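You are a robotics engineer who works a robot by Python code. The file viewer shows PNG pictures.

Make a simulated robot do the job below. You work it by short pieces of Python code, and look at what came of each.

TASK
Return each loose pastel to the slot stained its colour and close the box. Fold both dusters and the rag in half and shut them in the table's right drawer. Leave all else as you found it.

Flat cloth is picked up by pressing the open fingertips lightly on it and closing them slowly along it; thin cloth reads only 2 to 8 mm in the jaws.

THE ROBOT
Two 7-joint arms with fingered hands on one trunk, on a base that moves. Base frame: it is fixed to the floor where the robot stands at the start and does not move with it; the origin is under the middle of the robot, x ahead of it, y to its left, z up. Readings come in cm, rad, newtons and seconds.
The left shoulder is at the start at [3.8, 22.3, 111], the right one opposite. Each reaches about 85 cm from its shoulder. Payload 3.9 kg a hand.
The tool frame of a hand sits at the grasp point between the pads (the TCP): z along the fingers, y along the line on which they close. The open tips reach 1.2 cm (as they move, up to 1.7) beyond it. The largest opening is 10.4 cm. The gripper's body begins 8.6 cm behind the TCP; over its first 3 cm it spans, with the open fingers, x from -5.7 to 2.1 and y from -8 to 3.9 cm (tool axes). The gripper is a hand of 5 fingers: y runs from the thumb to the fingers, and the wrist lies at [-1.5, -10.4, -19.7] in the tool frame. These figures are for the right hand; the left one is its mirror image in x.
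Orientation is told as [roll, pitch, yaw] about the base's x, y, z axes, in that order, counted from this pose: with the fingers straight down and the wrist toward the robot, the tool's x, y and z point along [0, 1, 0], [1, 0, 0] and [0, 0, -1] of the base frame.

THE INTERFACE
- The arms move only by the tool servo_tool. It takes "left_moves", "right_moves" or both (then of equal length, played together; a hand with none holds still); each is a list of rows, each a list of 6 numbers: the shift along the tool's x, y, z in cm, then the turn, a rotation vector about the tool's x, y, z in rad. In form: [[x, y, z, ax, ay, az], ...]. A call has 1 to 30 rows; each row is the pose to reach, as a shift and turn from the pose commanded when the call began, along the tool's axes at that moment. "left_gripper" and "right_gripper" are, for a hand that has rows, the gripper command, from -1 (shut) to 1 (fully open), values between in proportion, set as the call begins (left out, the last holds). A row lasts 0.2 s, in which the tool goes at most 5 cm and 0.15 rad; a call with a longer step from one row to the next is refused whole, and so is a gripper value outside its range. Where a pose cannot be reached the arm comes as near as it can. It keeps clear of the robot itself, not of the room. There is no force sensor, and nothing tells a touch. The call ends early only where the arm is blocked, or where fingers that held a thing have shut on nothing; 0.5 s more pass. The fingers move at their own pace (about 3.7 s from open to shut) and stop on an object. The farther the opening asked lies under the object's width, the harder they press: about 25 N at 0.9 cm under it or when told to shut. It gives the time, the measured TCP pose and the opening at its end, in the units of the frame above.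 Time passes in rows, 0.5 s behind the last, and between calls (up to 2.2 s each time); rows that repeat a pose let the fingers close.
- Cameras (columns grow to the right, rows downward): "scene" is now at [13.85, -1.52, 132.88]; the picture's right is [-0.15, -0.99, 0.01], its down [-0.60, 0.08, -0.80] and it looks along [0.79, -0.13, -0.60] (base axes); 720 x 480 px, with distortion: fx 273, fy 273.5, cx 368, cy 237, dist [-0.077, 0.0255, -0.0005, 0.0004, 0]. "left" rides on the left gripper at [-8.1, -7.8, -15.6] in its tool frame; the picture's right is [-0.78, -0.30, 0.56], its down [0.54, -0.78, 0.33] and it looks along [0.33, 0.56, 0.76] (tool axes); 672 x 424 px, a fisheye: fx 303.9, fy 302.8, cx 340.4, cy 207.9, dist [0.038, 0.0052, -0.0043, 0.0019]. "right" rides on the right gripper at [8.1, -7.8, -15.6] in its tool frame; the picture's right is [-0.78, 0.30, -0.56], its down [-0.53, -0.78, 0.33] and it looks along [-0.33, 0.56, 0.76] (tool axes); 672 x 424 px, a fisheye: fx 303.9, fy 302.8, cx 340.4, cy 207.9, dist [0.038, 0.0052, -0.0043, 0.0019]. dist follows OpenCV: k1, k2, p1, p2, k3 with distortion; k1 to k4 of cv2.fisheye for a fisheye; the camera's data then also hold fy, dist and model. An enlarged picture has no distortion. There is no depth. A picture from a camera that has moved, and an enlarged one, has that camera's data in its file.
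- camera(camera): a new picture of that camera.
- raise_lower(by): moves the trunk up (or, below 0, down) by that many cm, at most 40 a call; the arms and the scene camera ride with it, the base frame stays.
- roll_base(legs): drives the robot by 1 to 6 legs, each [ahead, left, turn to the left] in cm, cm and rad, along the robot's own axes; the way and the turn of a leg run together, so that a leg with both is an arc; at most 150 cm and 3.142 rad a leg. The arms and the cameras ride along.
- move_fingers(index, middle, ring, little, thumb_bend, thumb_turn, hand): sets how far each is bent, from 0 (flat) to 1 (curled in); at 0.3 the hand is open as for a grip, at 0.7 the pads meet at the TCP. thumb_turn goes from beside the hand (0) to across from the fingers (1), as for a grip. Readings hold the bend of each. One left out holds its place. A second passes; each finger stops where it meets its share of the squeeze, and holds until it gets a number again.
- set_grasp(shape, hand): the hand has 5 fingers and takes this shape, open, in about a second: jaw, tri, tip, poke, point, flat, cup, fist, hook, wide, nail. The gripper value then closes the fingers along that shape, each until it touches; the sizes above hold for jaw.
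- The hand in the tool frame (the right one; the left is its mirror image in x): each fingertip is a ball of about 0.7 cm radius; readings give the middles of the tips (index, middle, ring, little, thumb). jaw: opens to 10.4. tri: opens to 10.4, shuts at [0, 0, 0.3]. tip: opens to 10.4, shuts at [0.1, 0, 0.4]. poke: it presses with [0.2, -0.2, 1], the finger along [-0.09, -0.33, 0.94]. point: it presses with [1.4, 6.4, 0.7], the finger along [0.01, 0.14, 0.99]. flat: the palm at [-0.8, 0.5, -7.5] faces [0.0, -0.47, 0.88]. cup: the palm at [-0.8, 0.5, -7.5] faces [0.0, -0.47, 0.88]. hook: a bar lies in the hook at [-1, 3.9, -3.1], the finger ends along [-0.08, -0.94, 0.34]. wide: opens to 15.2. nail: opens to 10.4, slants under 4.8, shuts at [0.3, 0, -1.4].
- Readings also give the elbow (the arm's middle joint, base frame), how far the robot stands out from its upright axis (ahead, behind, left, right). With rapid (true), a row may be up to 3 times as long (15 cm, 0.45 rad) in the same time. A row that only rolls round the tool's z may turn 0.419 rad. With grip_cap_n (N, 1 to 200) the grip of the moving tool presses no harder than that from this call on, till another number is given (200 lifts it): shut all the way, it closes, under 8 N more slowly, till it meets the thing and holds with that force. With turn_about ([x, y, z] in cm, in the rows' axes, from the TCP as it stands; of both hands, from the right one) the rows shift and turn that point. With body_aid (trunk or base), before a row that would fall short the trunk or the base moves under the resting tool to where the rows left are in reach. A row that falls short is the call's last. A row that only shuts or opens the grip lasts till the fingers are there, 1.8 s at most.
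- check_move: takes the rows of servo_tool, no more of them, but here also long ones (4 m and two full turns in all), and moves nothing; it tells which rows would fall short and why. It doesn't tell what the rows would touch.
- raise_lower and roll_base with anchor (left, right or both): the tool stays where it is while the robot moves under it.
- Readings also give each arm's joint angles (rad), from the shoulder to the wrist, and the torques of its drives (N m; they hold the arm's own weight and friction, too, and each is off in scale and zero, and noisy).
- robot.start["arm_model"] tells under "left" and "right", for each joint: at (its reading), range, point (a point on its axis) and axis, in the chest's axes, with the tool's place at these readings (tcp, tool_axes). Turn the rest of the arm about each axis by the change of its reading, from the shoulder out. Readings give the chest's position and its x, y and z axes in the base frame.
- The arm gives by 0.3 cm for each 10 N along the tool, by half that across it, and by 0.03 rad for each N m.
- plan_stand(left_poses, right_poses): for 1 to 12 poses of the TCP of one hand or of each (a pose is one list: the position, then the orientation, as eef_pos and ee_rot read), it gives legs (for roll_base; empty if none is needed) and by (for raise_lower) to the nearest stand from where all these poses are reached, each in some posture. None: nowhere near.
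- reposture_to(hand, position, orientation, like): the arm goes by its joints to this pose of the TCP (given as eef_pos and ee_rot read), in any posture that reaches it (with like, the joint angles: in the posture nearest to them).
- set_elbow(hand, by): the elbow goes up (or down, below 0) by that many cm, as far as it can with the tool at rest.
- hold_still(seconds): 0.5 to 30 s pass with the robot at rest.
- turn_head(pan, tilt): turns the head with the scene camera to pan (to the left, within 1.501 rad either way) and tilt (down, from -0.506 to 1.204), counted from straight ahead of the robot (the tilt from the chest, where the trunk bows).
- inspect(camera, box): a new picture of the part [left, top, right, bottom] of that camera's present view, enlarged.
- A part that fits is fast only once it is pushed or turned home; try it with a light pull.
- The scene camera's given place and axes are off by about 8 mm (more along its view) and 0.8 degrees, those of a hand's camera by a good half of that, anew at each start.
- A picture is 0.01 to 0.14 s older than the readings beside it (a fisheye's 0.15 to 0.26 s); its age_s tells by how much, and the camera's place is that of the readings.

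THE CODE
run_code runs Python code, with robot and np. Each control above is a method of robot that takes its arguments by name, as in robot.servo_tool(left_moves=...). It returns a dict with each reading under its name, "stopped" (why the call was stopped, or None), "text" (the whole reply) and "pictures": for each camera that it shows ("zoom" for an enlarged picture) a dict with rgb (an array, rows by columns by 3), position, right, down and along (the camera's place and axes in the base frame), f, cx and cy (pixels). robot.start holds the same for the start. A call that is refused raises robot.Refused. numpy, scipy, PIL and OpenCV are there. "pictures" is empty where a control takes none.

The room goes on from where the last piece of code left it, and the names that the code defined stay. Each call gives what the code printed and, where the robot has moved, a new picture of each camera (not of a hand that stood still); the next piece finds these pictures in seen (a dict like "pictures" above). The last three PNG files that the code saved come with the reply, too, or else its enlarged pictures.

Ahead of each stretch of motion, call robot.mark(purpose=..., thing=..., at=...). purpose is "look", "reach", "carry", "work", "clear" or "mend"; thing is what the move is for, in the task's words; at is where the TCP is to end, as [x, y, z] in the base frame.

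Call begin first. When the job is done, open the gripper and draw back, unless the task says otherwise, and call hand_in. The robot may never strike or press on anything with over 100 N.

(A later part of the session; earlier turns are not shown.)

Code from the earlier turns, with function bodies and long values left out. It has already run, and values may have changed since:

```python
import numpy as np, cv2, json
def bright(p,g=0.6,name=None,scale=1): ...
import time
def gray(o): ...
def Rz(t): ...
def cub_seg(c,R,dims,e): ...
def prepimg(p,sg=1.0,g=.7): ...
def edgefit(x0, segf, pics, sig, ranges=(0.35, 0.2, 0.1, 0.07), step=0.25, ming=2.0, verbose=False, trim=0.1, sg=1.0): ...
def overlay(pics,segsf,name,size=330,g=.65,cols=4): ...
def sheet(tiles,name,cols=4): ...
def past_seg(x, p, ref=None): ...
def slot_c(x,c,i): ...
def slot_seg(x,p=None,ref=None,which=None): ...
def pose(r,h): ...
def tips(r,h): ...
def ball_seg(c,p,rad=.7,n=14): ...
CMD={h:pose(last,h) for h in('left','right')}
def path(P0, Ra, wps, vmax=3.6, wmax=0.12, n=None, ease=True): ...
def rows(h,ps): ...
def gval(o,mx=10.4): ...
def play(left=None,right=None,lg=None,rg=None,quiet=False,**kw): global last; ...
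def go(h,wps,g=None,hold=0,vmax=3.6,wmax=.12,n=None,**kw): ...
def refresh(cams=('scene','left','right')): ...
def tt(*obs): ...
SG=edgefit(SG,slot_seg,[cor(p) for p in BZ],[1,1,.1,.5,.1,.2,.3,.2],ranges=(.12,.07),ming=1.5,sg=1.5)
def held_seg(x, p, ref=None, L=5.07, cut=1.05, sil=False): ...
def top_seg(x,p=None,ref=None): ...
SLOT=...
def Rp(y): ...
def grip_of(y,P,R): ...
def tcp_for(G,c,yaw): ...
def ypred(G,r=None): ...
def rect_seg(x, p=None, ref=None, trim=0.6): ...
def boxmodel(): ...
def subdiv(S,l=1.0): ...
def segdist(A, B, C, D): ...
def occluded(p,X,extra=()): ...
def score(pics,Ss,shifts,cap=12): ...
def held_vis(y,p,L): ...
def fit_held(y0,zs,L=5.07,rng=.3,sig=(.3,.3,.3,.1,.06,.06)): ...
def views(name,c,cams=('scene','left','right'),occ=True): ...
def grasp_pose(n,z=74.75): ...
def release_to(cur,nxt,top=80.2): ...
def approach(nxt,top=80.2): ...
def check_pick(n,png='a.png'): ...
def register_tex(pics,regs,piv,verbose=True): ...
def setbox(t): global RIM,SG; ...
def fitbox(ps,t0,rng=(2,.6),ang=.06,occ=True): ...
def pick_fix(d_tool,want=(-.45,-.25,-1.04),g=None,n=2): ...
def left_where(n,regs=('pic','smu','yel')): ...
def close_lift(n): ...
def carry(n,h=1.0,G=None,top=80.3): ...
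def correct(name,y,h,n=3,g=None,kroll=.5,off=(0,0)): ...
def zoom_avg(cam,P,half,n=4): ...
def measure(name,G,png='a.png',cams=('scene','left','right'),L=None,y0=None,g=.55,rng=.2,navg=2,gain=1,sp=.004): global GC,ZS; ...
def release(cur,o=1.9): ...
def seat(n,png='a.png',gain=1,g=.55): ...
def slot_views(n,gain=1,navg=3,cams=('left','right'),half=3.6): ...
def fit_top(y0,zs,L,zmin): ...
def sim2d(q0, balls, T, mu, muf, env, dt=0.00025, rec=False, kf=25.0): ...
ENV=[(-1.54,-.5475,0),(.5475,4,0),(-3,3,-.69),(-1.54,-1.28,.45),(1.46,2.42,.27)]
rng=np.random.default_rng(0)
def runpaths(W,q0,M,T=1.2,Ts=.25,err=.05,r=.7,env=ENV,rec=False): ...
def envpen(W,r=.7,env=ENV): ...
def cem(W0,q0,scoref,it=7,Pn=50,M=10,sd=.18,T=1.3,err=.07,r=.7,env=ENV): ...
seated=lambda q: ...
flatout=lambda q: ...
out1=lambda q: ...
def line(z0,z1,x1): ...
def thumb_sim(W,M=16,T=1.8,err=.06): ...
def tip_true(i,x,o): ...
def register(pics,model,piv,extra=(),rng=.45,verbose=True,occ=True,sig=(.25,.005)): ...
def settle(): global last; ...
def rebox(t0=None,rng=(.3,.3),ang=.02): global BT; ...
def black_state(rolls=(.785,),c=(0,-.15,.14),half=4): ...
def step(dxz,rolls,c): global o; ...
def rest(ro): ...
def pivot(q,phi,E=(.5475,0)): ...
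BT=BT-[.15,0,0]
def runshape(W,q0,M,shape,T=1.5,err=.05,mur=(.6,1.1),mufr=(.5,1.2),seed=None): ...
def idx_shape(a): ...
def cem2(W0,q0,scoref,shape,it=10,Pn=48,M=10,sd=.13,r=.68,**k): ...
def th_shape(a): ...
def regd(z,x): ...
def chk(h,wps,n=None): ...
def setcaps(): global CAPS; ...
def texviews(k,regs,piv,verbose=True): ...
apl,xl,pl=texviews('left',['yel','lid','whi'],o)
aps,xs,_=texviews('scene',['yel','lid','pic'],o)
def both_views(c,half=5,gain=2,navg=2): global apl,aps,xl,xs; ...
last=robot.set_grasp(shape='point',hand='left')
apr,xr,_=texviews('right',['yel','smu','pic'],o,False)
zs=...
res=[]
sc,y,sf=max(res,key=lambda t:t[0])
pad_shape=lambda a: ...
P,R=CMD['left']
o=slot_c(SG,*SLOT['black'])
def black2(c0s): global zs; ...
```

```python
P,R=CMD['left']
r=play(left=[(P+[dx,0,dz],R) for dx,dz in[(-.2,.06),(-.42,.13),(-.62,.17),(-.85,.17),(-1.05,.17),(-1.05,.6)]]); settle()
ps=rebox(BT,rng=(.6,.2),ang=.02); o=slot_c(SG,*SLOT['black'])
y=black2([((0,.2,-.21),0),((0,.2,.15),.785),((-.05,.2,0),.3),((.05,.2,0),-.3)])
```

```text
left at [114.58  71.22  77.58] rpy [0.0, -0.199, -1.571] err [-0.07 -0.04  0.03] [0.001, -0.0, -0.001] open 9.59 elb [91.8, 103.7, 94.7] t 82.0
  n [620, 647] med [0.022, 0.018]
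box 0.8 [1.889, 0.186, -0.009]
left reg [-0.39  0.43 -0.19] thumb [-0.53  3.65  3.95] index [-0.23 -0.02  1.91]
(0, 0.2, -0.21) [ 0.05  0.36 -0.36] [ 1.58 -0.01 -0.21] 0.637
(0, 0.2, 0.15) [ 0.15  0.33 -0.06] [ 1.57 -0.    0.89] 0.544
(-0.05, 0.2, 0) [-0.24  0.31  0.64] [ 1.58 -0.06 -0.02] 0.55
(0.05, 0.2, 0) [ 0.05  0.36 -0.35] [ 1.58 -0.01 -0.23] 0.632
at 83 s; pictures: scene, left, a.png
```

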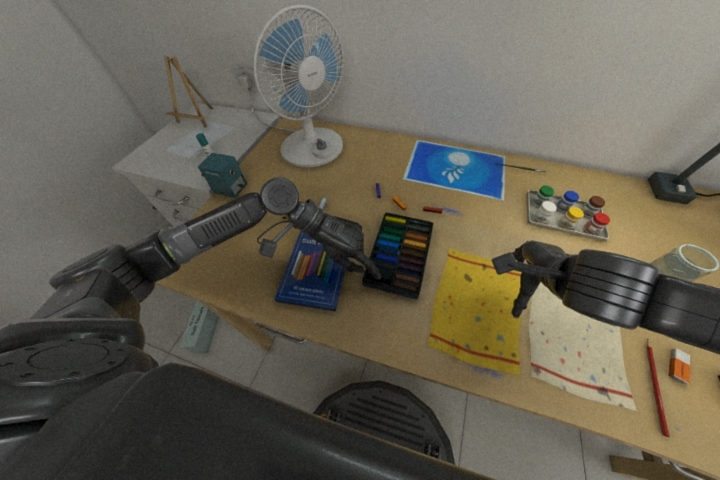

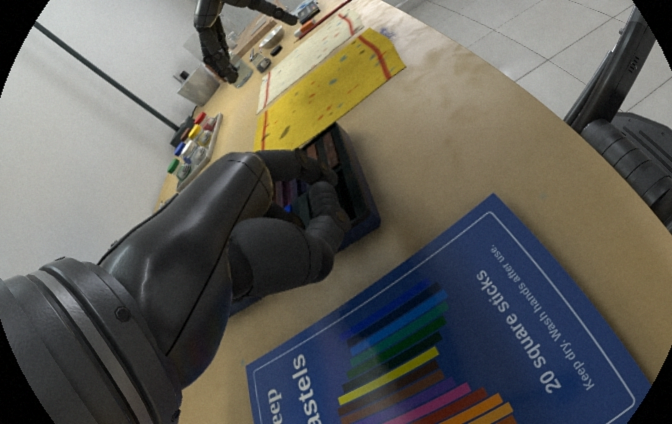

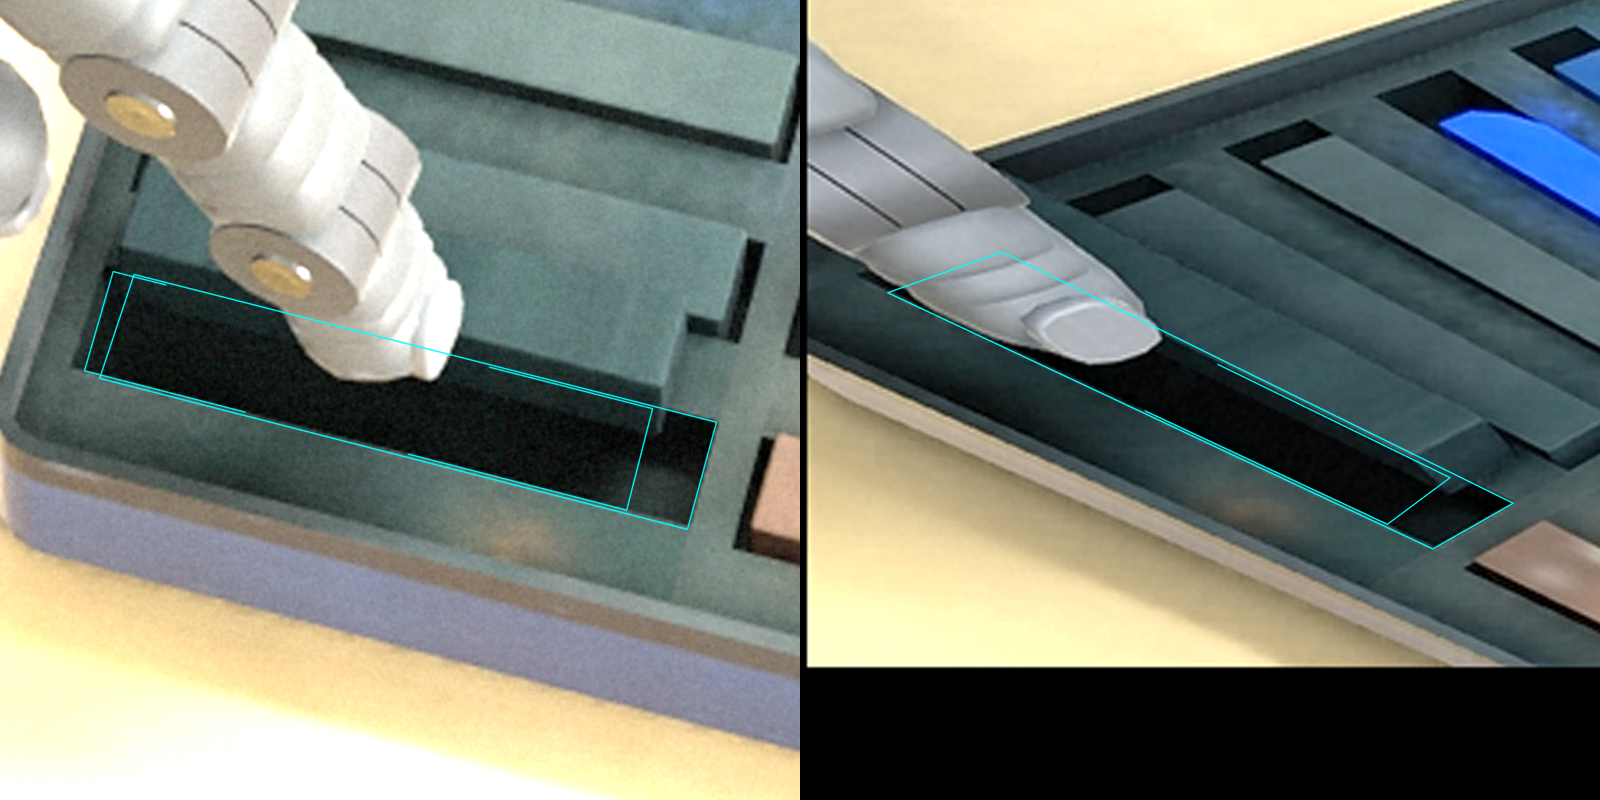

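```python
y=black2([((.76,.2,.48),0)])
P,R=CMD['left']; B=P-np.array([-.23,0,1.9])+[0,.1,0]
r=play(left=[(B+[dx,0,dz],R) for dx,dz in[(.5,1.85),(.9,1.55),(.88,1.27),(.65,1.25),(.42,1.28),(.2,1.3),(-.02,1.3),(-.2,1.3),(-.2,1.8)]]); settle()
ps=rebox(BT,rng=(.8,.2),ang=.02); o=slot_c(SG,*SLOT['black'])
y=black2([((0,.2,-.21),0),((0,.2,.15),.785),((.7,.2,.48),0)])
```

```text
left reg [-0.39  0.43 -0.19] thumb [-0.52  3.65  3.95] index [-0.23 -0.02  1.91]
(0.76, 0.2, 0.48) [0.72 0.25 0.53] [ 1.57 -0.01 -0.01] 0.564
left at [114.61  71.3   77.46] rpy [0.0, -0.199, -1.571] err [-0.07 -0.06  0.01] [0.001, -0.0, -0.001] open 0.0 elb [91.8, 103.6, 94.6] t 84.7
  n [598, 638] med [0.02, 0.02]
box 0.79 [1.888, 0.19, -0.008]
left reg [-0.37  0.44 -0.18] thumb [-0.48  3.74  3.82] index [-0.12 -0.05  1.84]
(0, 0.2, -0.21) [-0.06  0.13 -0.51] [ 1.57 -0.    0.  ] 0.453
(0, 0.2, 0.15) [-0.02  0.11  0.3 ] [ 1.58 -0.05  0.72] 0.528
(0.7, 0.2, 0.48) [0.62 0.14 0.95] [ 1.58 -0.03 -0.08] 0.431
at 85 s; pictures: scene, left, a.png
```

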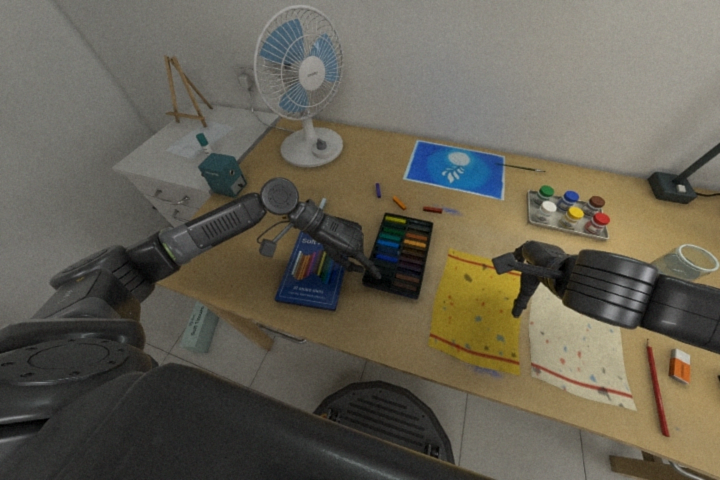

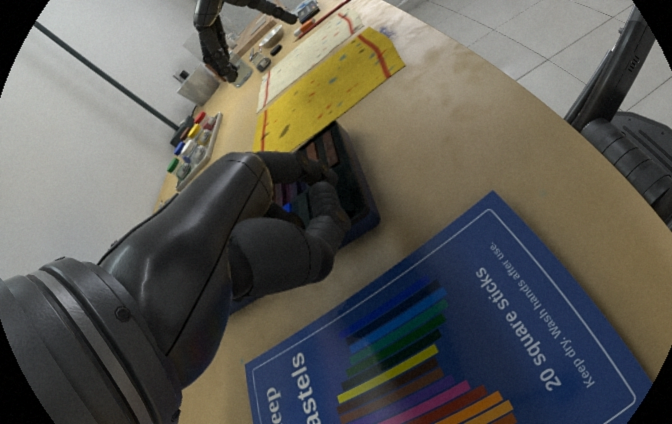

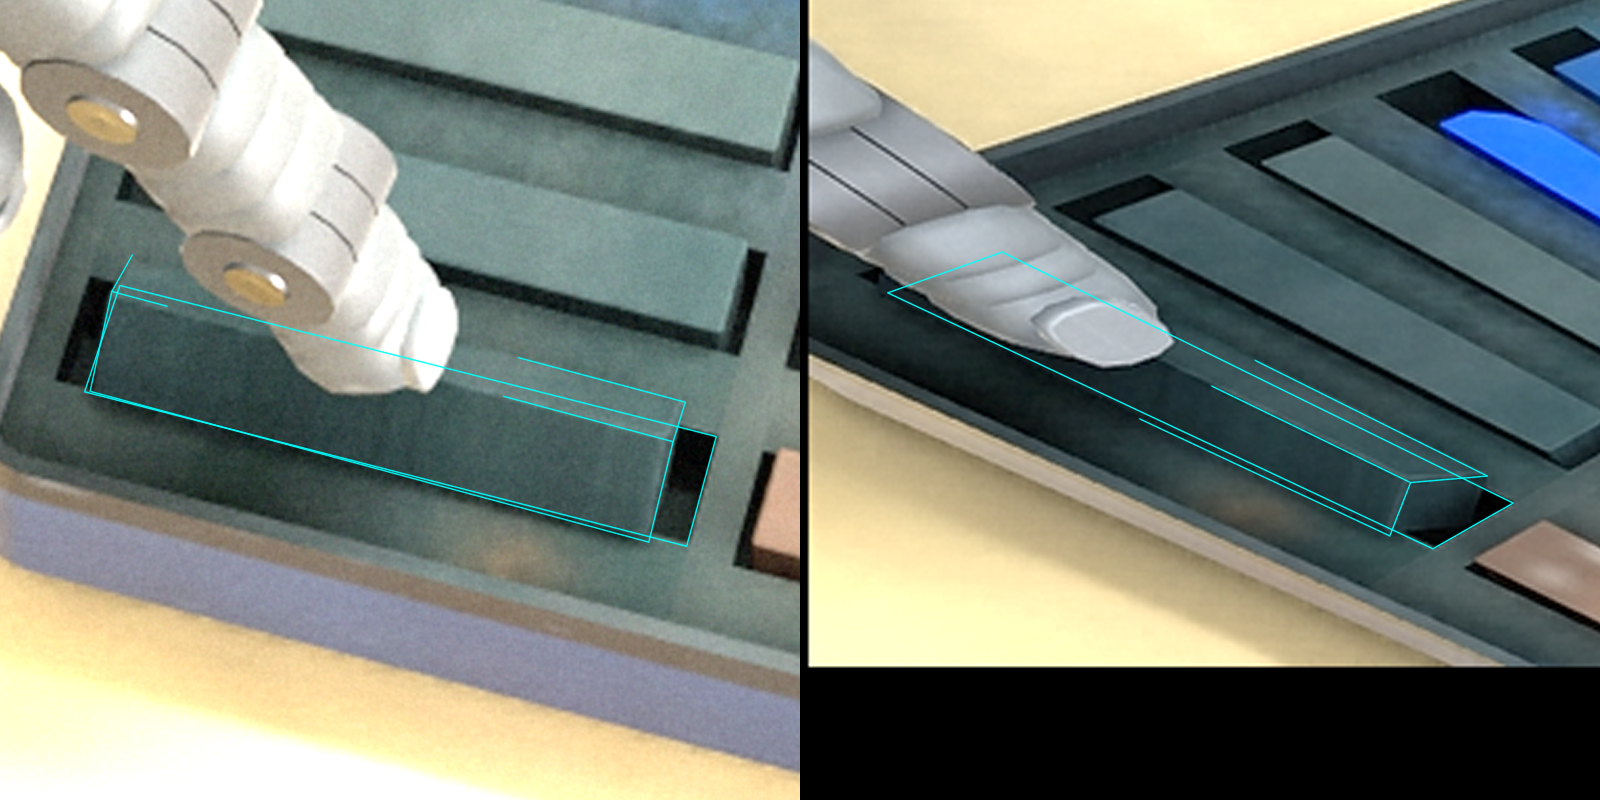

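```python
def sim25(q0,W,T,mu,muf,r,mur=0.,env=ENV,dt=2.5e-4,kf=14.,Ts=.25,ylim=(-.35,.3),rec=False):
    # W (N,K,3): x,z,y path of one ball; mur: rolling friction (cm) of the pad
    N=len(q0);q=np.c_[q0,np.zeros(N)];v=np.zeros((N,4));m=8e-5;I=m*.955**2/6;h=.4775;k=50.;c=.03;Kk=W.shape[1]
    E=np.array(env); loc=np.array([[1,1],[1,-1],[-1,-1],[-1,1]])*h
    ec=np.array([(x,z) for x0,x1,z in env for x in(x0,x1) if abs(x)<2 and z>-.1]); nc=4*len(E)+len(ec)+1
    s=np.zeros((N,nc));sy=np.zeros((N,nc));sr=np.zeros(N);bx=np.zeros(N);bv=np.zeros(N);fmax=np.zeros(N);out=[]
    MU=np.c_[np.repeat(mu[:,None],nc-1,1),muf];K=np.r_[[k]*(nc-1),kf];pb=W[:,0].copy();RAD=np.c_[np.zeros((N,len(ec))),r+np.zeros(N)]
    for it in range(int((T+Ts)/dt)):
        cs,sn=np.cos(q[:,2:3]),np.sin(q[:,2:3]);rx=cs*loc[:,0]-sn*loc[:,1];rz=sn*loc[:,0]+cs*loc[:,1]
        px=(q[:,:1]+rx-bx[:,None])[:,:,None];pz=(q[:,1:2]+rz)[:,:,None]
        dl,dr,dz=px-E[:,0],E[:,1]-px,E[:,2]-pz+0*px; pen=np.minimum(np.minimum(dl,dr),dz)
        nx=np.where(pen==dz,0,np.where(pen==dl,-1.,1.)).reshape(N,-1);nz=(pen==dz).reshape(N,-1)*1.;pen=pen.reshape(N,-1)
        RX=np.repeat(rx,len(E),1);RZ=np.repeat(rz,len(E),1)
        u=min(it*dt/T,1-1e-9)*(Kk-1);i=int(u);b=W[:,i]+(u-i)*(W[:,i+1]-W[:,i]);vb=(b-pb)/dt;pb=b
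        ox=np.c_[ec[:,0]+bx[:,None],b[:,0]]-q[:,:1];oz=np.c_[ec[:,1]+0*bx[:,None],b[:,1]]-q[:,1:2]
        lx=cs*ox+sn*oz;lz=-sn*ox+cs*oz;ax,az=abs(lx)-h,abs(lz)-h
        ex,ez=np.maximum(ax,0),np.maximum(az,0);do=np.hypot(ex,ez);ins=do<1e-9;sd=np.where(ins,np.maximum(ax,az),do)
        ux=np.where(ins,ax>az,ex/(do+1e-12))*np.sign(lx);uz=np.where(ins,ax<=az,ez/(do+1e-12))*np.sign(lz);wx,wz=cs*ux-sn*uz,sn*ux+cs*uz
        pen=np.c_[pen,RAD-sd];nx=np.c_[nx,-wx];nz=np.c_[nz,-wz];RX=np.c_[RX,ox-sd*wx];RZ=np.c_[RZ,oz-sd*wz]
        vx=v[:,:1]-v[:,2:3]*RZ;vz=v[:,1:2]+v[:,2:3]*RX;vy=v[:,3:4]+0*RX;vx[:,:-1]-=bv[:,None];vx[:,-1]-=vb[:,0];vz[:,-1]-=vb[:,1];vy[:,-1]-=vb[:,2]
        vn=vx*nx+vz*nz;vt=-vx*nz+vz*nx;fn=np.maximum(K*pen-c*vn,0)*(pen>0);lim=MU*fn
        s+=vt*dt;sy+=vy*dt;f=np.minimum(1,lim/K/(np.hypot(s,sy)+1e-12));s*=f;sy*=f
        ft=-K*s-c*.5*vt;fy=-K*sy-c*.5*vy;f=np.minimum(1,lim/(np.hypot(ft,fy)+1e-12));ft*=f;fy*=f
        lr=mur*fn[:,-1];sr=np.clip(sr+v[:,2]*dt,-lr/5,lr/5)
        fx=fn*nx-ft*nz;fz=fn*nz+ft*nx;wall=k*(np.maximum(ylim[0]-q[:,3],0)-np.maximum(q[:,3]-ylim[1],0))
        v+=dt*np.c_[fx.sum(1)/m,fz.sum(1)/m-981,((RX*fz-RZ*fx).sum(1)-5*sr)/I,(fy.sum(1)+wall)/m];q+=v*dt
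        Fx=-fx[:,:-1].sum(1);Fz=fz[:,:-1].sum(1);cap=.5*(1.8+np.maximum(Fz,0));bv+=dt*Fx/1.8e-3;bv=np.sign(bv)*np.maximum(abs(bv)-dt*cap/1.8e-3,0);bx+=bv*dt
        fmax=np.maximum(fmax,fn[:,-1])
        if rec and it%int(T/(Kk-1)/dt)==0: out.append(q.copy())
    q[:,0]-=bx; return q,bx,fmax,np.array(out)
import itertools
par=np.array(list(itertools.product([.2,.3,.4,.5,.6,.8],[.48,.56,.64],[0,.1,.3])));N=len(par)
def ev(q0,path,T,**k):
    W=np.tile(np.array([list(p)+[0]*(3-len(p)) for p in path],float),(N,1,1)); return sim25(np.tile(q0,(N,1)).astype(float),W,T,par[:,0],np.full(N,1.3),par[:,1],par[:,2],**k)
A1=[(-.85,1.36),(-.6,1.14),(-.35,1.11),(-.05,1.18),(.27,1.29),(.62,1.35)]
a=ev(rest(.71),A1,1.)[0]
b=ev([.76,.475,0],[(.79,1.6),(.79,1.33),(.59,1.39),(.37,1.46),(.17,1.5),(-.06,1.5),(-.26,1.5),(-.26,1.9)],1.4)[0]
c_=ev([.74,.475,0],[(.9,1.55),(.9,1.3),(.68,1.28),(.45,1.31),(.23,1.33),(0,1.33),(-.15,1.33),(-.15,1.83)],1.4)[0]
for i in range(N): print(par[i],'| out x %.2f roll %.2f | weak %.2f | back x %.2f z %.2f roll %.2f'%(a[i,0],-a[i,2]-1.571,b[i,0],c_[i,0],c_[i,1],(-c_[i,2])%1.571))
```

```text
[0.2  0.48 0.  ] | out x 0.48 roll 0.01 | weak -0.01 | back x 0.00 z 0.13 roll 0.78
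[0.2  0.48 0.1 ] | out x 0.48 roll -0.01 | weak -0.02 | back x 0.01 z 0.13 roll 0.77
[0.2  0.48 0.3 ] | out x 0.50 roll -0.04 | weak -0.02 | back x -0.01 z 0.13 roll 0.80
[0.2  0.56 0.  ] | out x 0.54 roll 0.00 | weak -0.01 | back x 0.01 z 0.13 roll 0.77
[0.2  0.56 0.1 ] | out x 0.55 roll -0.02 | weak -0.01 | back x 0.00 z 0.13 roll 0.78
[0.2  0.56 0.3 ] | out x 0.57 roll -0.06 | weak -0.00 | back x -0.02 z 0.13 roll 0.84
[0.2  0.64 0.  ] | out x 0.61 roll -0.00 | weak -0.01 | back x 0.00 z 0.13 roll 0.78
[0.2  0.64 0.1 ] | out x 0.63 roll -0.03 | weak -0.00 | back x -0.00 z 0.13 roll 0.79
[0.2  0.64 0.3 ] | out x 0.52 roll -0.15 | weak 0.00 | back x -0.02 z 0.13 roll 0.82
[0.3  0.48 0.  ] | out x 0.40 roll 0.12 | weak 0.01 | back x 0.02 z 0.13 roll 0.74
[0.3  0.48 0.1 ] | out x 0.46 roll 0.01 | weak 0.00 | back x 0.02 z 0.13 roll 0.73
[0.3  0.48 0.3 ] | out x 0.48 roll -0.03 | weak 0.00 | back x 0.01 z 0.13 roll 0.75
[0.3  0.56 0.  ] | out x 0.43 roll 0.15 | weak 0.01 | back x 0.02 z 0.13 roll 0.74
[0.3  0.56 0.1 ] | out x 0.52 roll 0.01 | weak 0.01 | back x 0.01 z 0.13 roll 0.76
[0.3  0.56 0.3 ] | out x 0.55 roll -0.05 | weak 0.00 | back x -0.01 z 0.13 roll 0.81
[0.3  0.64 0.  ] | out x 0.48 roll 0.14 | weak 0.01 | back x 0.02 z 0.13 roll 0.74
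[0.3  0.64 0.1 ] | out x 0.58 roll -0.00 | weak 0.01 | back x 0.02 z 0.13 roll 0.75
[0.3  0.64 0.3 ] | out x 0.46 roll -0.12 | weak 0.02 | back x -0.02 z 0.13 roll 0.83
[0.4  0.48 0.  ] | out x 0.40 roll 0.12 | weak -0.04 | back x 0.04 z 0.13 roll 0.68
[0.4  0.48 0.1 ] | out x 0.40 roll 0.11 | weak 0.10 | back x 0.04 z 0.13 roll 0.68
[0.4  0.48 0.3 ] | out x 0.47 roll -0.01 | weak 0.03 | back x 0.03 z 0.13 roll 0.70
[0.4  0.56 0.  ] | out x 0.43 roll 0.15 | weak 0.04 | back x 0.04 z 0.13 roll 0.68
[0.4  0.56 0.1 ] | out x 0.43 roll 0.13 | weak 0.03 | back x 0.03 z 0.13 roll 0.71
[0.4  0.56 0.3 ] | out x 0.52 roll -0.02 | weak 0.03 | back x 0.01 z 0.13 roll 0.76
[0.4  0.64 0.  ] | out x 0.46 roll 0.17 | weak 0.03 | back x 0.04 z 0.13 roll 0.69
[0.4  0.64 0.1 ] | out x 0.46 roll 0.15 | weak 0.04 | back x 0.03 z 0.13 roll 0.71
[0.4  0.64 0.3 ] | out x 0.43 roll -0.10 | weak 0.04 | back x 0.00 z 0.13 roll 0.78
[0.5  0.48 0.  ] | out x 0.40 roll 0.12 | weak -0.04 | back x -0.05 z -0.21 roll 0.00
[0.5  0.48 0.1 ] | out x 0.40 roll 0.11 | weak -0.06 | back x -0.05 z -0.21 roll 0.00
[0.5  0.48 0.3 ] | out x 0.44 roll 0.02 | weak -0.05 | back x 0.06 z 0.14 roll 0.65
[0.5  0.56 0.  ] | out x 0.43 roll 0.15 | weak 0.06 | back x -0.06 z -0.21 roll 0.00
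[0.5  0.56 0.1 ] | out x 0.43 roll 0.13 | weak 0.06 | back x -0.01 z -0.21 roll 0.00
[0.5  0.56 0.3 ] | out x 0.48 roll 0.02 | weak 0.10 | back x 0.03 z 0.13 roll 0.72
[0.5  0.64 0.  ] | out x 0.46 roll 0.17 | weak 0.06 | back x -0.06 z -0.21 roll 0.00
[0.5  0.64 0.1 ] | out x 0.45 roll 0.15 | weak 0.06 | back x -0.06 z -0.21 roll 0.00
[0.5  0.64 0.3 ] | out x 0.39 roll -0.07 | weak 0.07 | back x 0.02 z 0.13 roll 0.74
[0.6  0.48 0.  ] | out x 0.40 roll 0.12 | weak -0.03 | back x -0.05 z -0.21 roll 0.00
[0.6  0.48 0.1 ] | out x 0.40 roll 0.11 | weak -0.03 | back x -0.02 z -0.21 roll 0.00
[0.6  0.48 0.3 ] | out x 0.39 roll 0.09 | weak -0.04 | back x 0.04 z -0.21 roll 0.00
[0.6  0.56 0.  ] | out x 0.43 roll 0.15 | weak -0.05 | back x -0.03 z -0.21 roll 0.00
[0.6  0.56 0.1 ] | out x 0.43 roll 0.13 | weak -0.05 | back x -0.02 z -0.21 roll 0.00
[0.6  0.56 0.3 ] | out x 0.42 roll 0.09 | weak -0.06 | back x 0.05 z 0.14 roll 0.66
[0.6  0.64 0.  ] | out x 0.46 roll 0.17 | weak -0.04 | back x -0.02 z -0.21 roll 0.00
[0.6  0.64 0.1 ] | out x 0.45 roll 0.15 | weak -0.05 | back x -0.01 z -0.21 roll 0.00
[0.6  0.64 0.3 ] | out x 0.36 roll -0.03 | weak -0.06 | back x 0.05 z 0.14 roll 0.66
[0.8  0.48 0.  ] | out x 0.40 roll 0.12 | weak 0.03 | back x 0.07 z -0.21 roll 0.00
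[0.8  0.48 0.1 ] | out x 0.40 roll 0.11 | weak 0.03 | back x 0.05 z -0.21 roll 0.00
[0.8  0.48 0.3 ] | out x 0.39 roll 0.08 | weak 0.04 | back x 0.01 z -0.21 roll 0.00
[0.8  0.56 0.  ] | out x 0.43 roll 0.15 | weak -0.04 | back x 0.07 z -0.21 roll 0.00
[0.8  0.56 0.1 ] | out x 0.43 roll 0.13 | weak -0.01 | back x 0.06 z -0.21 roll 0.00
[0.8  0.56 0.3 ] | out x 0.42 roll 0.09 | weak 0.07 | back x 0.01 z -0.21 roll 0.00
[0.8  0.64 0.  ] | out x 0.46 roll 0.17 | weak 0.04 | back x 0.07 z -0.21 roll 0.00
[0.8  0.64 0.1 ] | out x 0.45 roll 0.15 | weak 0.04 | back x 0.04 z -0.21 roll 0.00
[0.8  0.64 0.3 ] | out x 0.36 roll -0.03 | weak 0.04 | back x 0.02 z -0.21 roll 0.00
at 85 s; pictures: none, as the robot has not moved
```

```python
def run3(Ws,q0,M,T=1.6,err=.05,mr=(.25,.6)):
    Ws=np.array(Ws,float);Pn=len(Ws);W=np.repeat(Ws,M,0)+np.tile(rng.normal(0,err,(M,1,3))*[1.3,.8,1],(Pn,1,1))
    t=lambda a:np.tile(a,Pn)
    q,bx,fm,_=sim25(np.tile(q0,(Pn*M,1)).astype(float),W,T,t(np.linspace(*mr,M)),t(rng.uniform(1.0,1.5,M)),t(rng.uniform(.48,.62,M)),t(rng.uniform(0,.3,M)))
    return q.reshape(Pn,M,4),bx.reshape(Pn,M),fm.reshape(Pn,M)
def cem3(W0,q0,it=8,Pn=48,M=10,sd=.1,T=1.6):
    mean=np.array(W0,float);S=np.full(mean.shape,sd);S[0]=.02;S[-1]=.02
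    for j in range(it):
        W=mean+S*rng.normal(size=(Pn,)+mean.shape);W[0]=mean
        q,bx,fm=run3(W,q0,M,T); s=seated(q)+.5*(q[...,1]<.05)*(1-seated(q))
        sc=s.mean(1)-.4*abs(bx).mean(1)-.01*fm.mean(1)-4*envpen(W[...,:2],.56)
        el=np.argsort(-sc)[:Pn//6]; print(np.round([sc[0],s[0].mean()],2),end=''); mean=W[el].mean(0);S=.6*S+.4*W[el].std(0)+.005
    print('\n',mean.round(2).tolist()); q,bx,fm=run3([mean],q0,20,T); print(q[0,:,1].round(1),bx[0].round(1),fm[0].round(0),sep='\n'); return mean
q0=rest(.72)
cands={'farpress':[(.9,1.5,0),(.88,1.0,0),(.82,.8,0),(.7,.66,0),(.55,.62,0),(.3,.7,0),(0,.7,0),(0,.7,0),(0,1.6,0)],
'wigL':[(0,1.6,0),(0,1.2,0),(-.15,1.18,.4),(-.2,1.15,-.4),(-.25,1.1,.4),(-.25,1.0,-.4),(-.3,.8,.2),(-.2,.7,0),(-.2,1.6,0)],
'wigL2':[(.3,1.6,0),(.3,1.1,0),(.15,1.1,.4),(.1,1.05,-.4),(.05,1.0,.4),(0,.95,-.4),(-.1,.8,.2),(-.1,.7,0),(-.1,1.6,0)],
'wigR':[(0,1.6,0),(0,1.2,0),(.15,1.18,.4),(.25,1.15,-.4),(.3,1.1,.4),(.3,1.0,-.4),(.3,.8,.2),(.2,.7,0),(.2,1.6,0)],
'wigfar':[(.8,1.5,0),(.8,.85,0),(.8,.8,.4),(.8,.72,-.4),(.75,.65,.4),(.7,.62,-.4),(.4,.7,.2),(.2,.7,0),(.2,1.6,0)],
'wignear':[(-.7,1.5,0),(-.7,.9,0),(-.7,.82,.4),(-.7,.78,-.4),(-.65,.72,.4),(-.6,.68,-.4),(-.3,.7,.2),(-.1,.7,0),(-.1,1.6,0)]}
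q,bx,fm=run3(list(cands.values()),q0,14)
for i,k in enumerate(cands): print(k,q[i,:,1].round(1),abs(bx[i]).max().round(1),fm[i].max().round())
```

```text
farpress [0.1 0.1 0.1 0.1 0.1 0.1 0.1 0.1 0.1 0.1 0.1 0.1 0.1 0.1] 0.7 4.0
wigL [-0.   0.1 -0.2  0.2  0.2  0.1  0.1  0.1  0.1  0.1  0.1 -0.   0.1  0.1] 0.3 6.0
wigL2 [-0.2 -0.   0.1  0.1 -0.   0.1 -0.  -0.   0.1  0.1  0.   0.   0.1  0. ] 0.3 7.0
wigR [-0.   0.2  0.1  0.1 -0.2  0.1  0.  -0.   0.1  0.1  0.1 -0.   0.   0. ] 0.0 6.0
wigfar [ 0.1  0.1  0.1  0.1  0.1  0.1  0.1  0.1 -0.2 -0.2  0.1 -0.2  0.1  0.1] 0.5 3.0
wignear [0.1 0.1 0.1 0.1 0.1 0.1 0.1 0.2 0.1 0.1 0.1 0.1 0.1 0.1] 0.6 4.0
at 85 s; pictures: none, as the robot has not moved
```

```python
t0=time.time()
W5=cem3([(.3,1.6,0),(.3,1.1,-.3),(.15,1.1,.4),(.1,1.05,-.4),(.05,1.0,.4),(0,.95,-.4),(-.1,.8,.3),(-.25,.7,-.2),(-.3,.62,0),(-.3,1.6,0)],q0,it=14,sd=.14,T=1.6);print(time.time()-t0)
```

```text
[0.24 0.35][0.43 0.6 ][0.42 0.5 ][0.29 0.35][0.24 0.35][0.34 0.45][0.36 0.45][0.52 0.6 ][0.46 0.55][0.46 0.6 ][0.42 0.5 ][0.63 0.7 ][0.75 0.8 ][0.66 0.75]
 [[0.35, 1.64, 0.04], [0.1, 1.17, 0.01], [0.16, 1.1, 0.59], [-0.37, 1.42, -0.6], [0.11, 1.02, 0.62], [-0.14, 1.24, -0.47], [0.06, 0.72, 0.34], [-0.03, 0.85, -0.44], [0.02, 0.53, -0.27], [-0.2, 1.65, -0.09]]
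[-0.2 -0.2 -0.  -0.2 -0.2 -0.2 -0.2 -0.2  0.   0.  -0.2 -0.2  0.1 -0.2 -0.  -0.2 -0.2 -0.2 -0.2  0.1]
[-0.  -0.1 -0.  -0.   0.   0.   0.  -0.  -0.   0.  -0.   0.  -0.  -0.   0.  -0.   0.   0.   0.  -0. ]
[7. 7. 7. 8. 3. 4. 4. 8. 7. 7. 4. 4. 9. 4. 7. 3. 3. 3. 4. 7.]
88.72864127159119
at 85 s; pictures: none, as the robot has not moved
```

```python
def wig(x0,x1,z0,z1,n=8,A=.45,fin=None):
    W=[(x0,1.7,0),(x0,z0,0)]+[(x0+(x1-x0)*(i+1)/n,z0+(z1-z0)*(i+1)/n,A*(-1)**i) for i in range(n)]
    xe=x1 if fin is None else fin
    return W+[(xe,.95,-.1*A),(xe,.65,.5*A),(xe,1.7,0)]
keys=[(x0,x0+d,z0,z1) for x0 in(-.05,.25) for d in(-.25,-.45,-.65) for z0,z1 in((1.2,1.2),(1.15,1.0),(1.05,.9))]
q,bx,fm=run3([wig(*k) for k in keys],q0,14,T=2.4)
for i,k in enumerate(keys): print(k,seated(q[i]).mean().round(2),q[i,:,1].round(1),q[i,:,0].min().round(1),abs(bx[i]).max().round(1),fm[i].max().round())
```

```text
(-0.05, -0.3, 1.2, 1.2) 0.21 [-0.2 -0.2  0.1  0.2 -0.2  0.1  0.1 -0.   0.1  0.1  0.1  0.   0.1  0.1] -0.1 0.0 6.0
(-0.05, -0.3, 1.15, 1.0) 0.07 [-0.2 -0.   0.1  0.2 -0.   0.1  0.1 -0.   0.1  0.1  0.1  0.   0.1  0.1] -0.1 0.0 7.0
(-0.05, -0.3, 1.05, 0.9) 0.0 [ 0.2 -0.   0.1  0.2 -0.   0.1  0.1 -0.   0.1  0.1  0.1  0.   0.1  0.1] -0.0 0.0 6.0
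(-0.05, -0.5, 1.2, 1.2) 0.0 [0.1 0.1 0.1 0.1 0.1 0.1 0.1 0.1 0.1 0.1 0.1 0.1 0.1 0.1] 0.0 0.0 5.0
(-0.05, -0.5, 1.15, 1.0) 0.14 [ 0.1 -0.2  0.1  0.1 -0.2  0.1  0.1  0.1  0.1  0.1  0.1  0.1  0.1  0.1] -0.1 0.0 5.0
(-0.05, -0.5, 1.05, 0.9) 0.07 [ 0.1  0.2  0.1  0.1 -0.2  0.1  0.1  0.1  0.1  0.1  0.1  0.1  0.1  0.1] -0.1 0.0 5.0
(-0.05, -0.7000000000000001, 1.2, 1.2) 0.0 [0.1 0.1 0.1 0.1 0.1 0.1 0.1 0.1 0.1 0.1 0.1 0.1 0.1 0.1] 0.0 0.0 3.0
(-0.05, -0.7000000000000001, 1.15, 1.0) 0.0 [0.1 0.1 0.1 0.1 0.1 0.1 0.1 0.1 0.1 0.1 0.1 0.1 0.1 0.1] 0.0 0.0 4.0
(-0.05, -0.7000000000000001, 1.05, 0.9) 0.0 [0.1 0.1 0.1 0.1 0.1 0.1 0.1 0.1 0.1 0.1 0.1 0.1 0.1 0.1] 0.0 0.0 5.0
(0.25, 0.0, 1.2, 1.2) 0.14 [-0.  -0.2 -0.2  0.2  0.   0.   0.   0.1  0.   0.   0.   0.   0.1  0. ] -0.1 0.2 8.0
(0.25, 0.0, 1.15, 1.0) 0.21 [-0.2 -0.2 -0.  -0.2  0.   0.   0.   0.   0.   0.   0.   0.   0.   0.1] -0.1 0.2 8.0
(0.25, 0.0, 1.05, 0.9) 0.14 [-0.2 -0.2  0.2  0.2  0.  -0.   0.   0.   0.  -0.   0.  -0.   0.1  0. ] -0.1 0.2 8.0
(0.25, -0.2, 1.2, 1.2) 0.07 [-0.2  0.1  0.1  0.1  0.1  0.1  0.1 -0.   0.1  0.1 -0.  -0.   0.1  0.1] -0.0 0.3 9.0
(0.25, -0.2, 1.15, 1.0) 0.07 [-0.2  0.1  0.2  0.2  0.1 -0.   0.1  0.   0.1  0.1 -0.  -0.   0.1  0.1] -0.0 0.3 8.0
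(0.25, -0.2, 1.05, 0.9) 0.0 [-0.   0.1  0.2  0.2 -0.  -0.  -0.  -0.   0.1  0.1 -0.  -0.   0.1  0.1] -0.0 0.4 8.0
(0.25, -0.4, 1.2, 1.2) 0.0 [0.1 0.1 0.1 0.1 0.1 0.1 0.1 0.1 0.1 0.1 0.1 0.1 0.1 0.1] 0.0 0.4 10.0
(0.25, -0.4, 1.15, 1.0) 0.0 [ 0.1  0.1  0.1  0.1  0.1  0.1  0.1 -0.   0.1  0.1  0.1  0.1  0.1  0.1] -0.0 0.2 9.0
(0.25, -0.4, 1.05, 0.9) 0.07 [ 0.1  0.1  0.1  0.2 -0.2  0.1  0.1 -0.   0.1  0.1  0.1  0.   0.1  0.1] -0.1 0.2 9.0
at 85 s; pictures: none, as the robot has not moved
```

```python
P,R=CMD['left']; B=P-np.array([-.15,0,1.83])
robot.mark(purpose='mend',thing='black pastel',at=(B+[.95,-.3,1.35]).tolist())
r=play(left=[(B+[dx,dy,dz],R) for dx,dy,dz in[(-.8,0,1.65),(-.85,0,1.33),(-.6,0,1.14),(-.35,0,1.11),(-.05,0,1.18),(.27,0,1.29),(.62,0,1.34),(.78,-.15,1.34),(.95,-.3,1.34)]]); settle()
ps=rebox(BT,rng=(.6,.2),ang=.02); o=slot_c(SG,*SLOT['black'])
y=black2([((.85,-.1,.48),0),((.7,0,.48),0),((.85,-.1,.58),.25)])
```

```text
left at [115.73  71.09  77.02] rpy [0.0, -0.199, -1.571] err [-0.05  0.03  0.06] [0.001, -0.0, -0.001] open 9.59 elb [92.5, 102.9, 94.1] t 87.2
  n [611, 645] med [0.022, 0.018]
box 0.8 [1.898, 0.185, -0.009]
left reg [-0.37  0.42 -0.18] thumb [0.59 3.51 3.42] index [ 0.92 -0.18  1.47]
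(0.85, -0.1, 0.48) [ 0.69 -0.28  0.64] [ 1.6  -0.05 -0.1 ] 0.439
(0.7, 0, 0.48) [0.72 0.07 0.58] [ 1.6  -0.05 -0.12] 0.403
(0.85, -0.1, 0.58) [0.85 0.08 0.45] [ 1.6  -0.05  0.18] 0.383
at 88 s; pictures: scene, left, a.png
```

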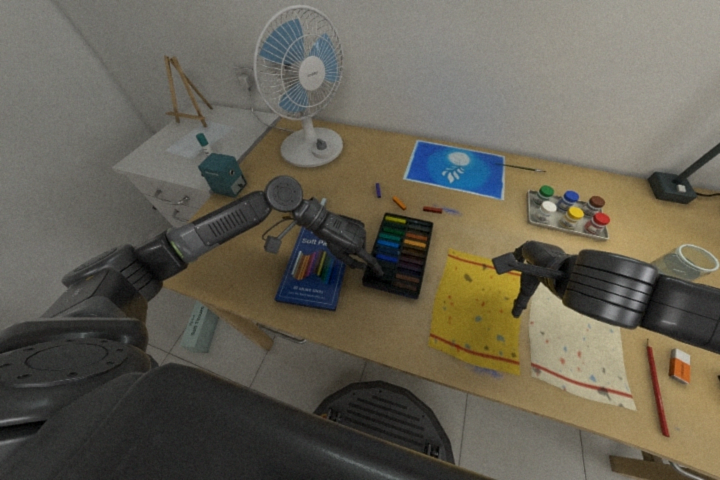

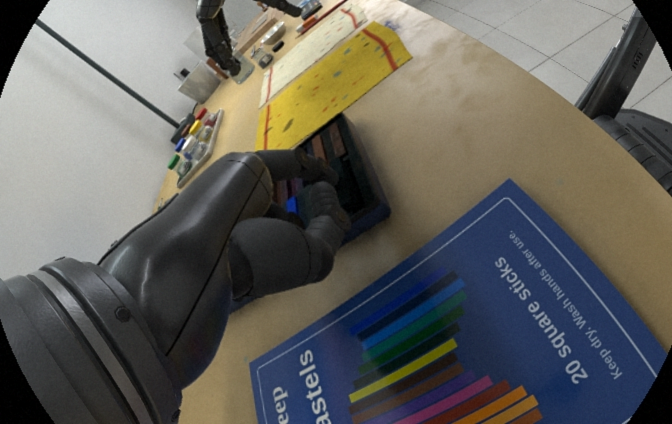

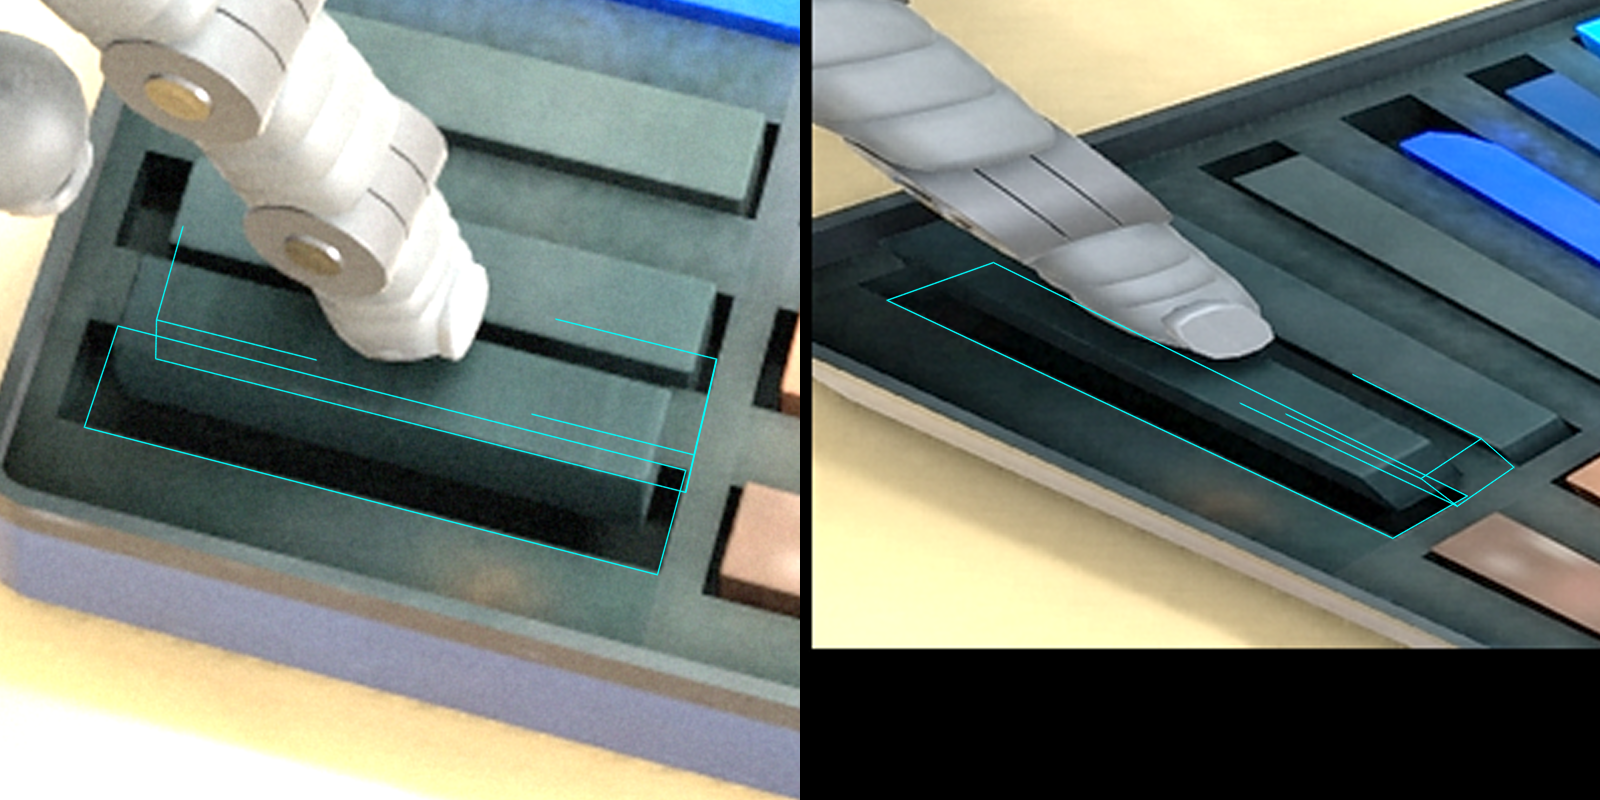

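```python
res=[]
for c,ro in[((.35,.1,.48),0),((.25,.1,.45),-.1),((.45,.1,.48),0),((.3,.2,.48),0)]:
    y,sf,sc=fit_top(np.r_[o+c,SG[2]+np.pi/2,0,ro],zs,5.03,o[2]-.1); res.append((sc,y,sf)); print(c,y[:3]-o,y[3:].round(3),round(sc,3))
sc,y,sf=max(res,key=lambda t:t[0]); ti=tip_true(0,xl,o)
sheet(overlay(zs,lambda p:sf(p)+ball_seg(ti,p,.55),None,size=800,g=.8),'a.png',2); print(last['left_fingertips'][0],last['left_joint torques'])
```

```text
(0.35, 0.1, 0.48) [0.33 0.03 0.5 ] [ 1.57 -0.   -0.02] 0.6
(0.25, 0.1, 0.45) [0.33 0.03 0.5 ] [ 1.57 -0.   -0.02] 0.603
(0.45, 0.1, 0.48) [0.34 0.03 0.5 ] [ 1.57 -0.   -0.01] 0.61
(0.3, 0.2, 0.48) [0.33 0.03 0.5 ] [ 1.57 -0.   -0.02] 0.598
[-1.4, 6.26, -0.01] [10.28, 6.49, 5.67, 3.88, 0.72, 0.53, 0.04]
at 88 s; pictures: a.png
```

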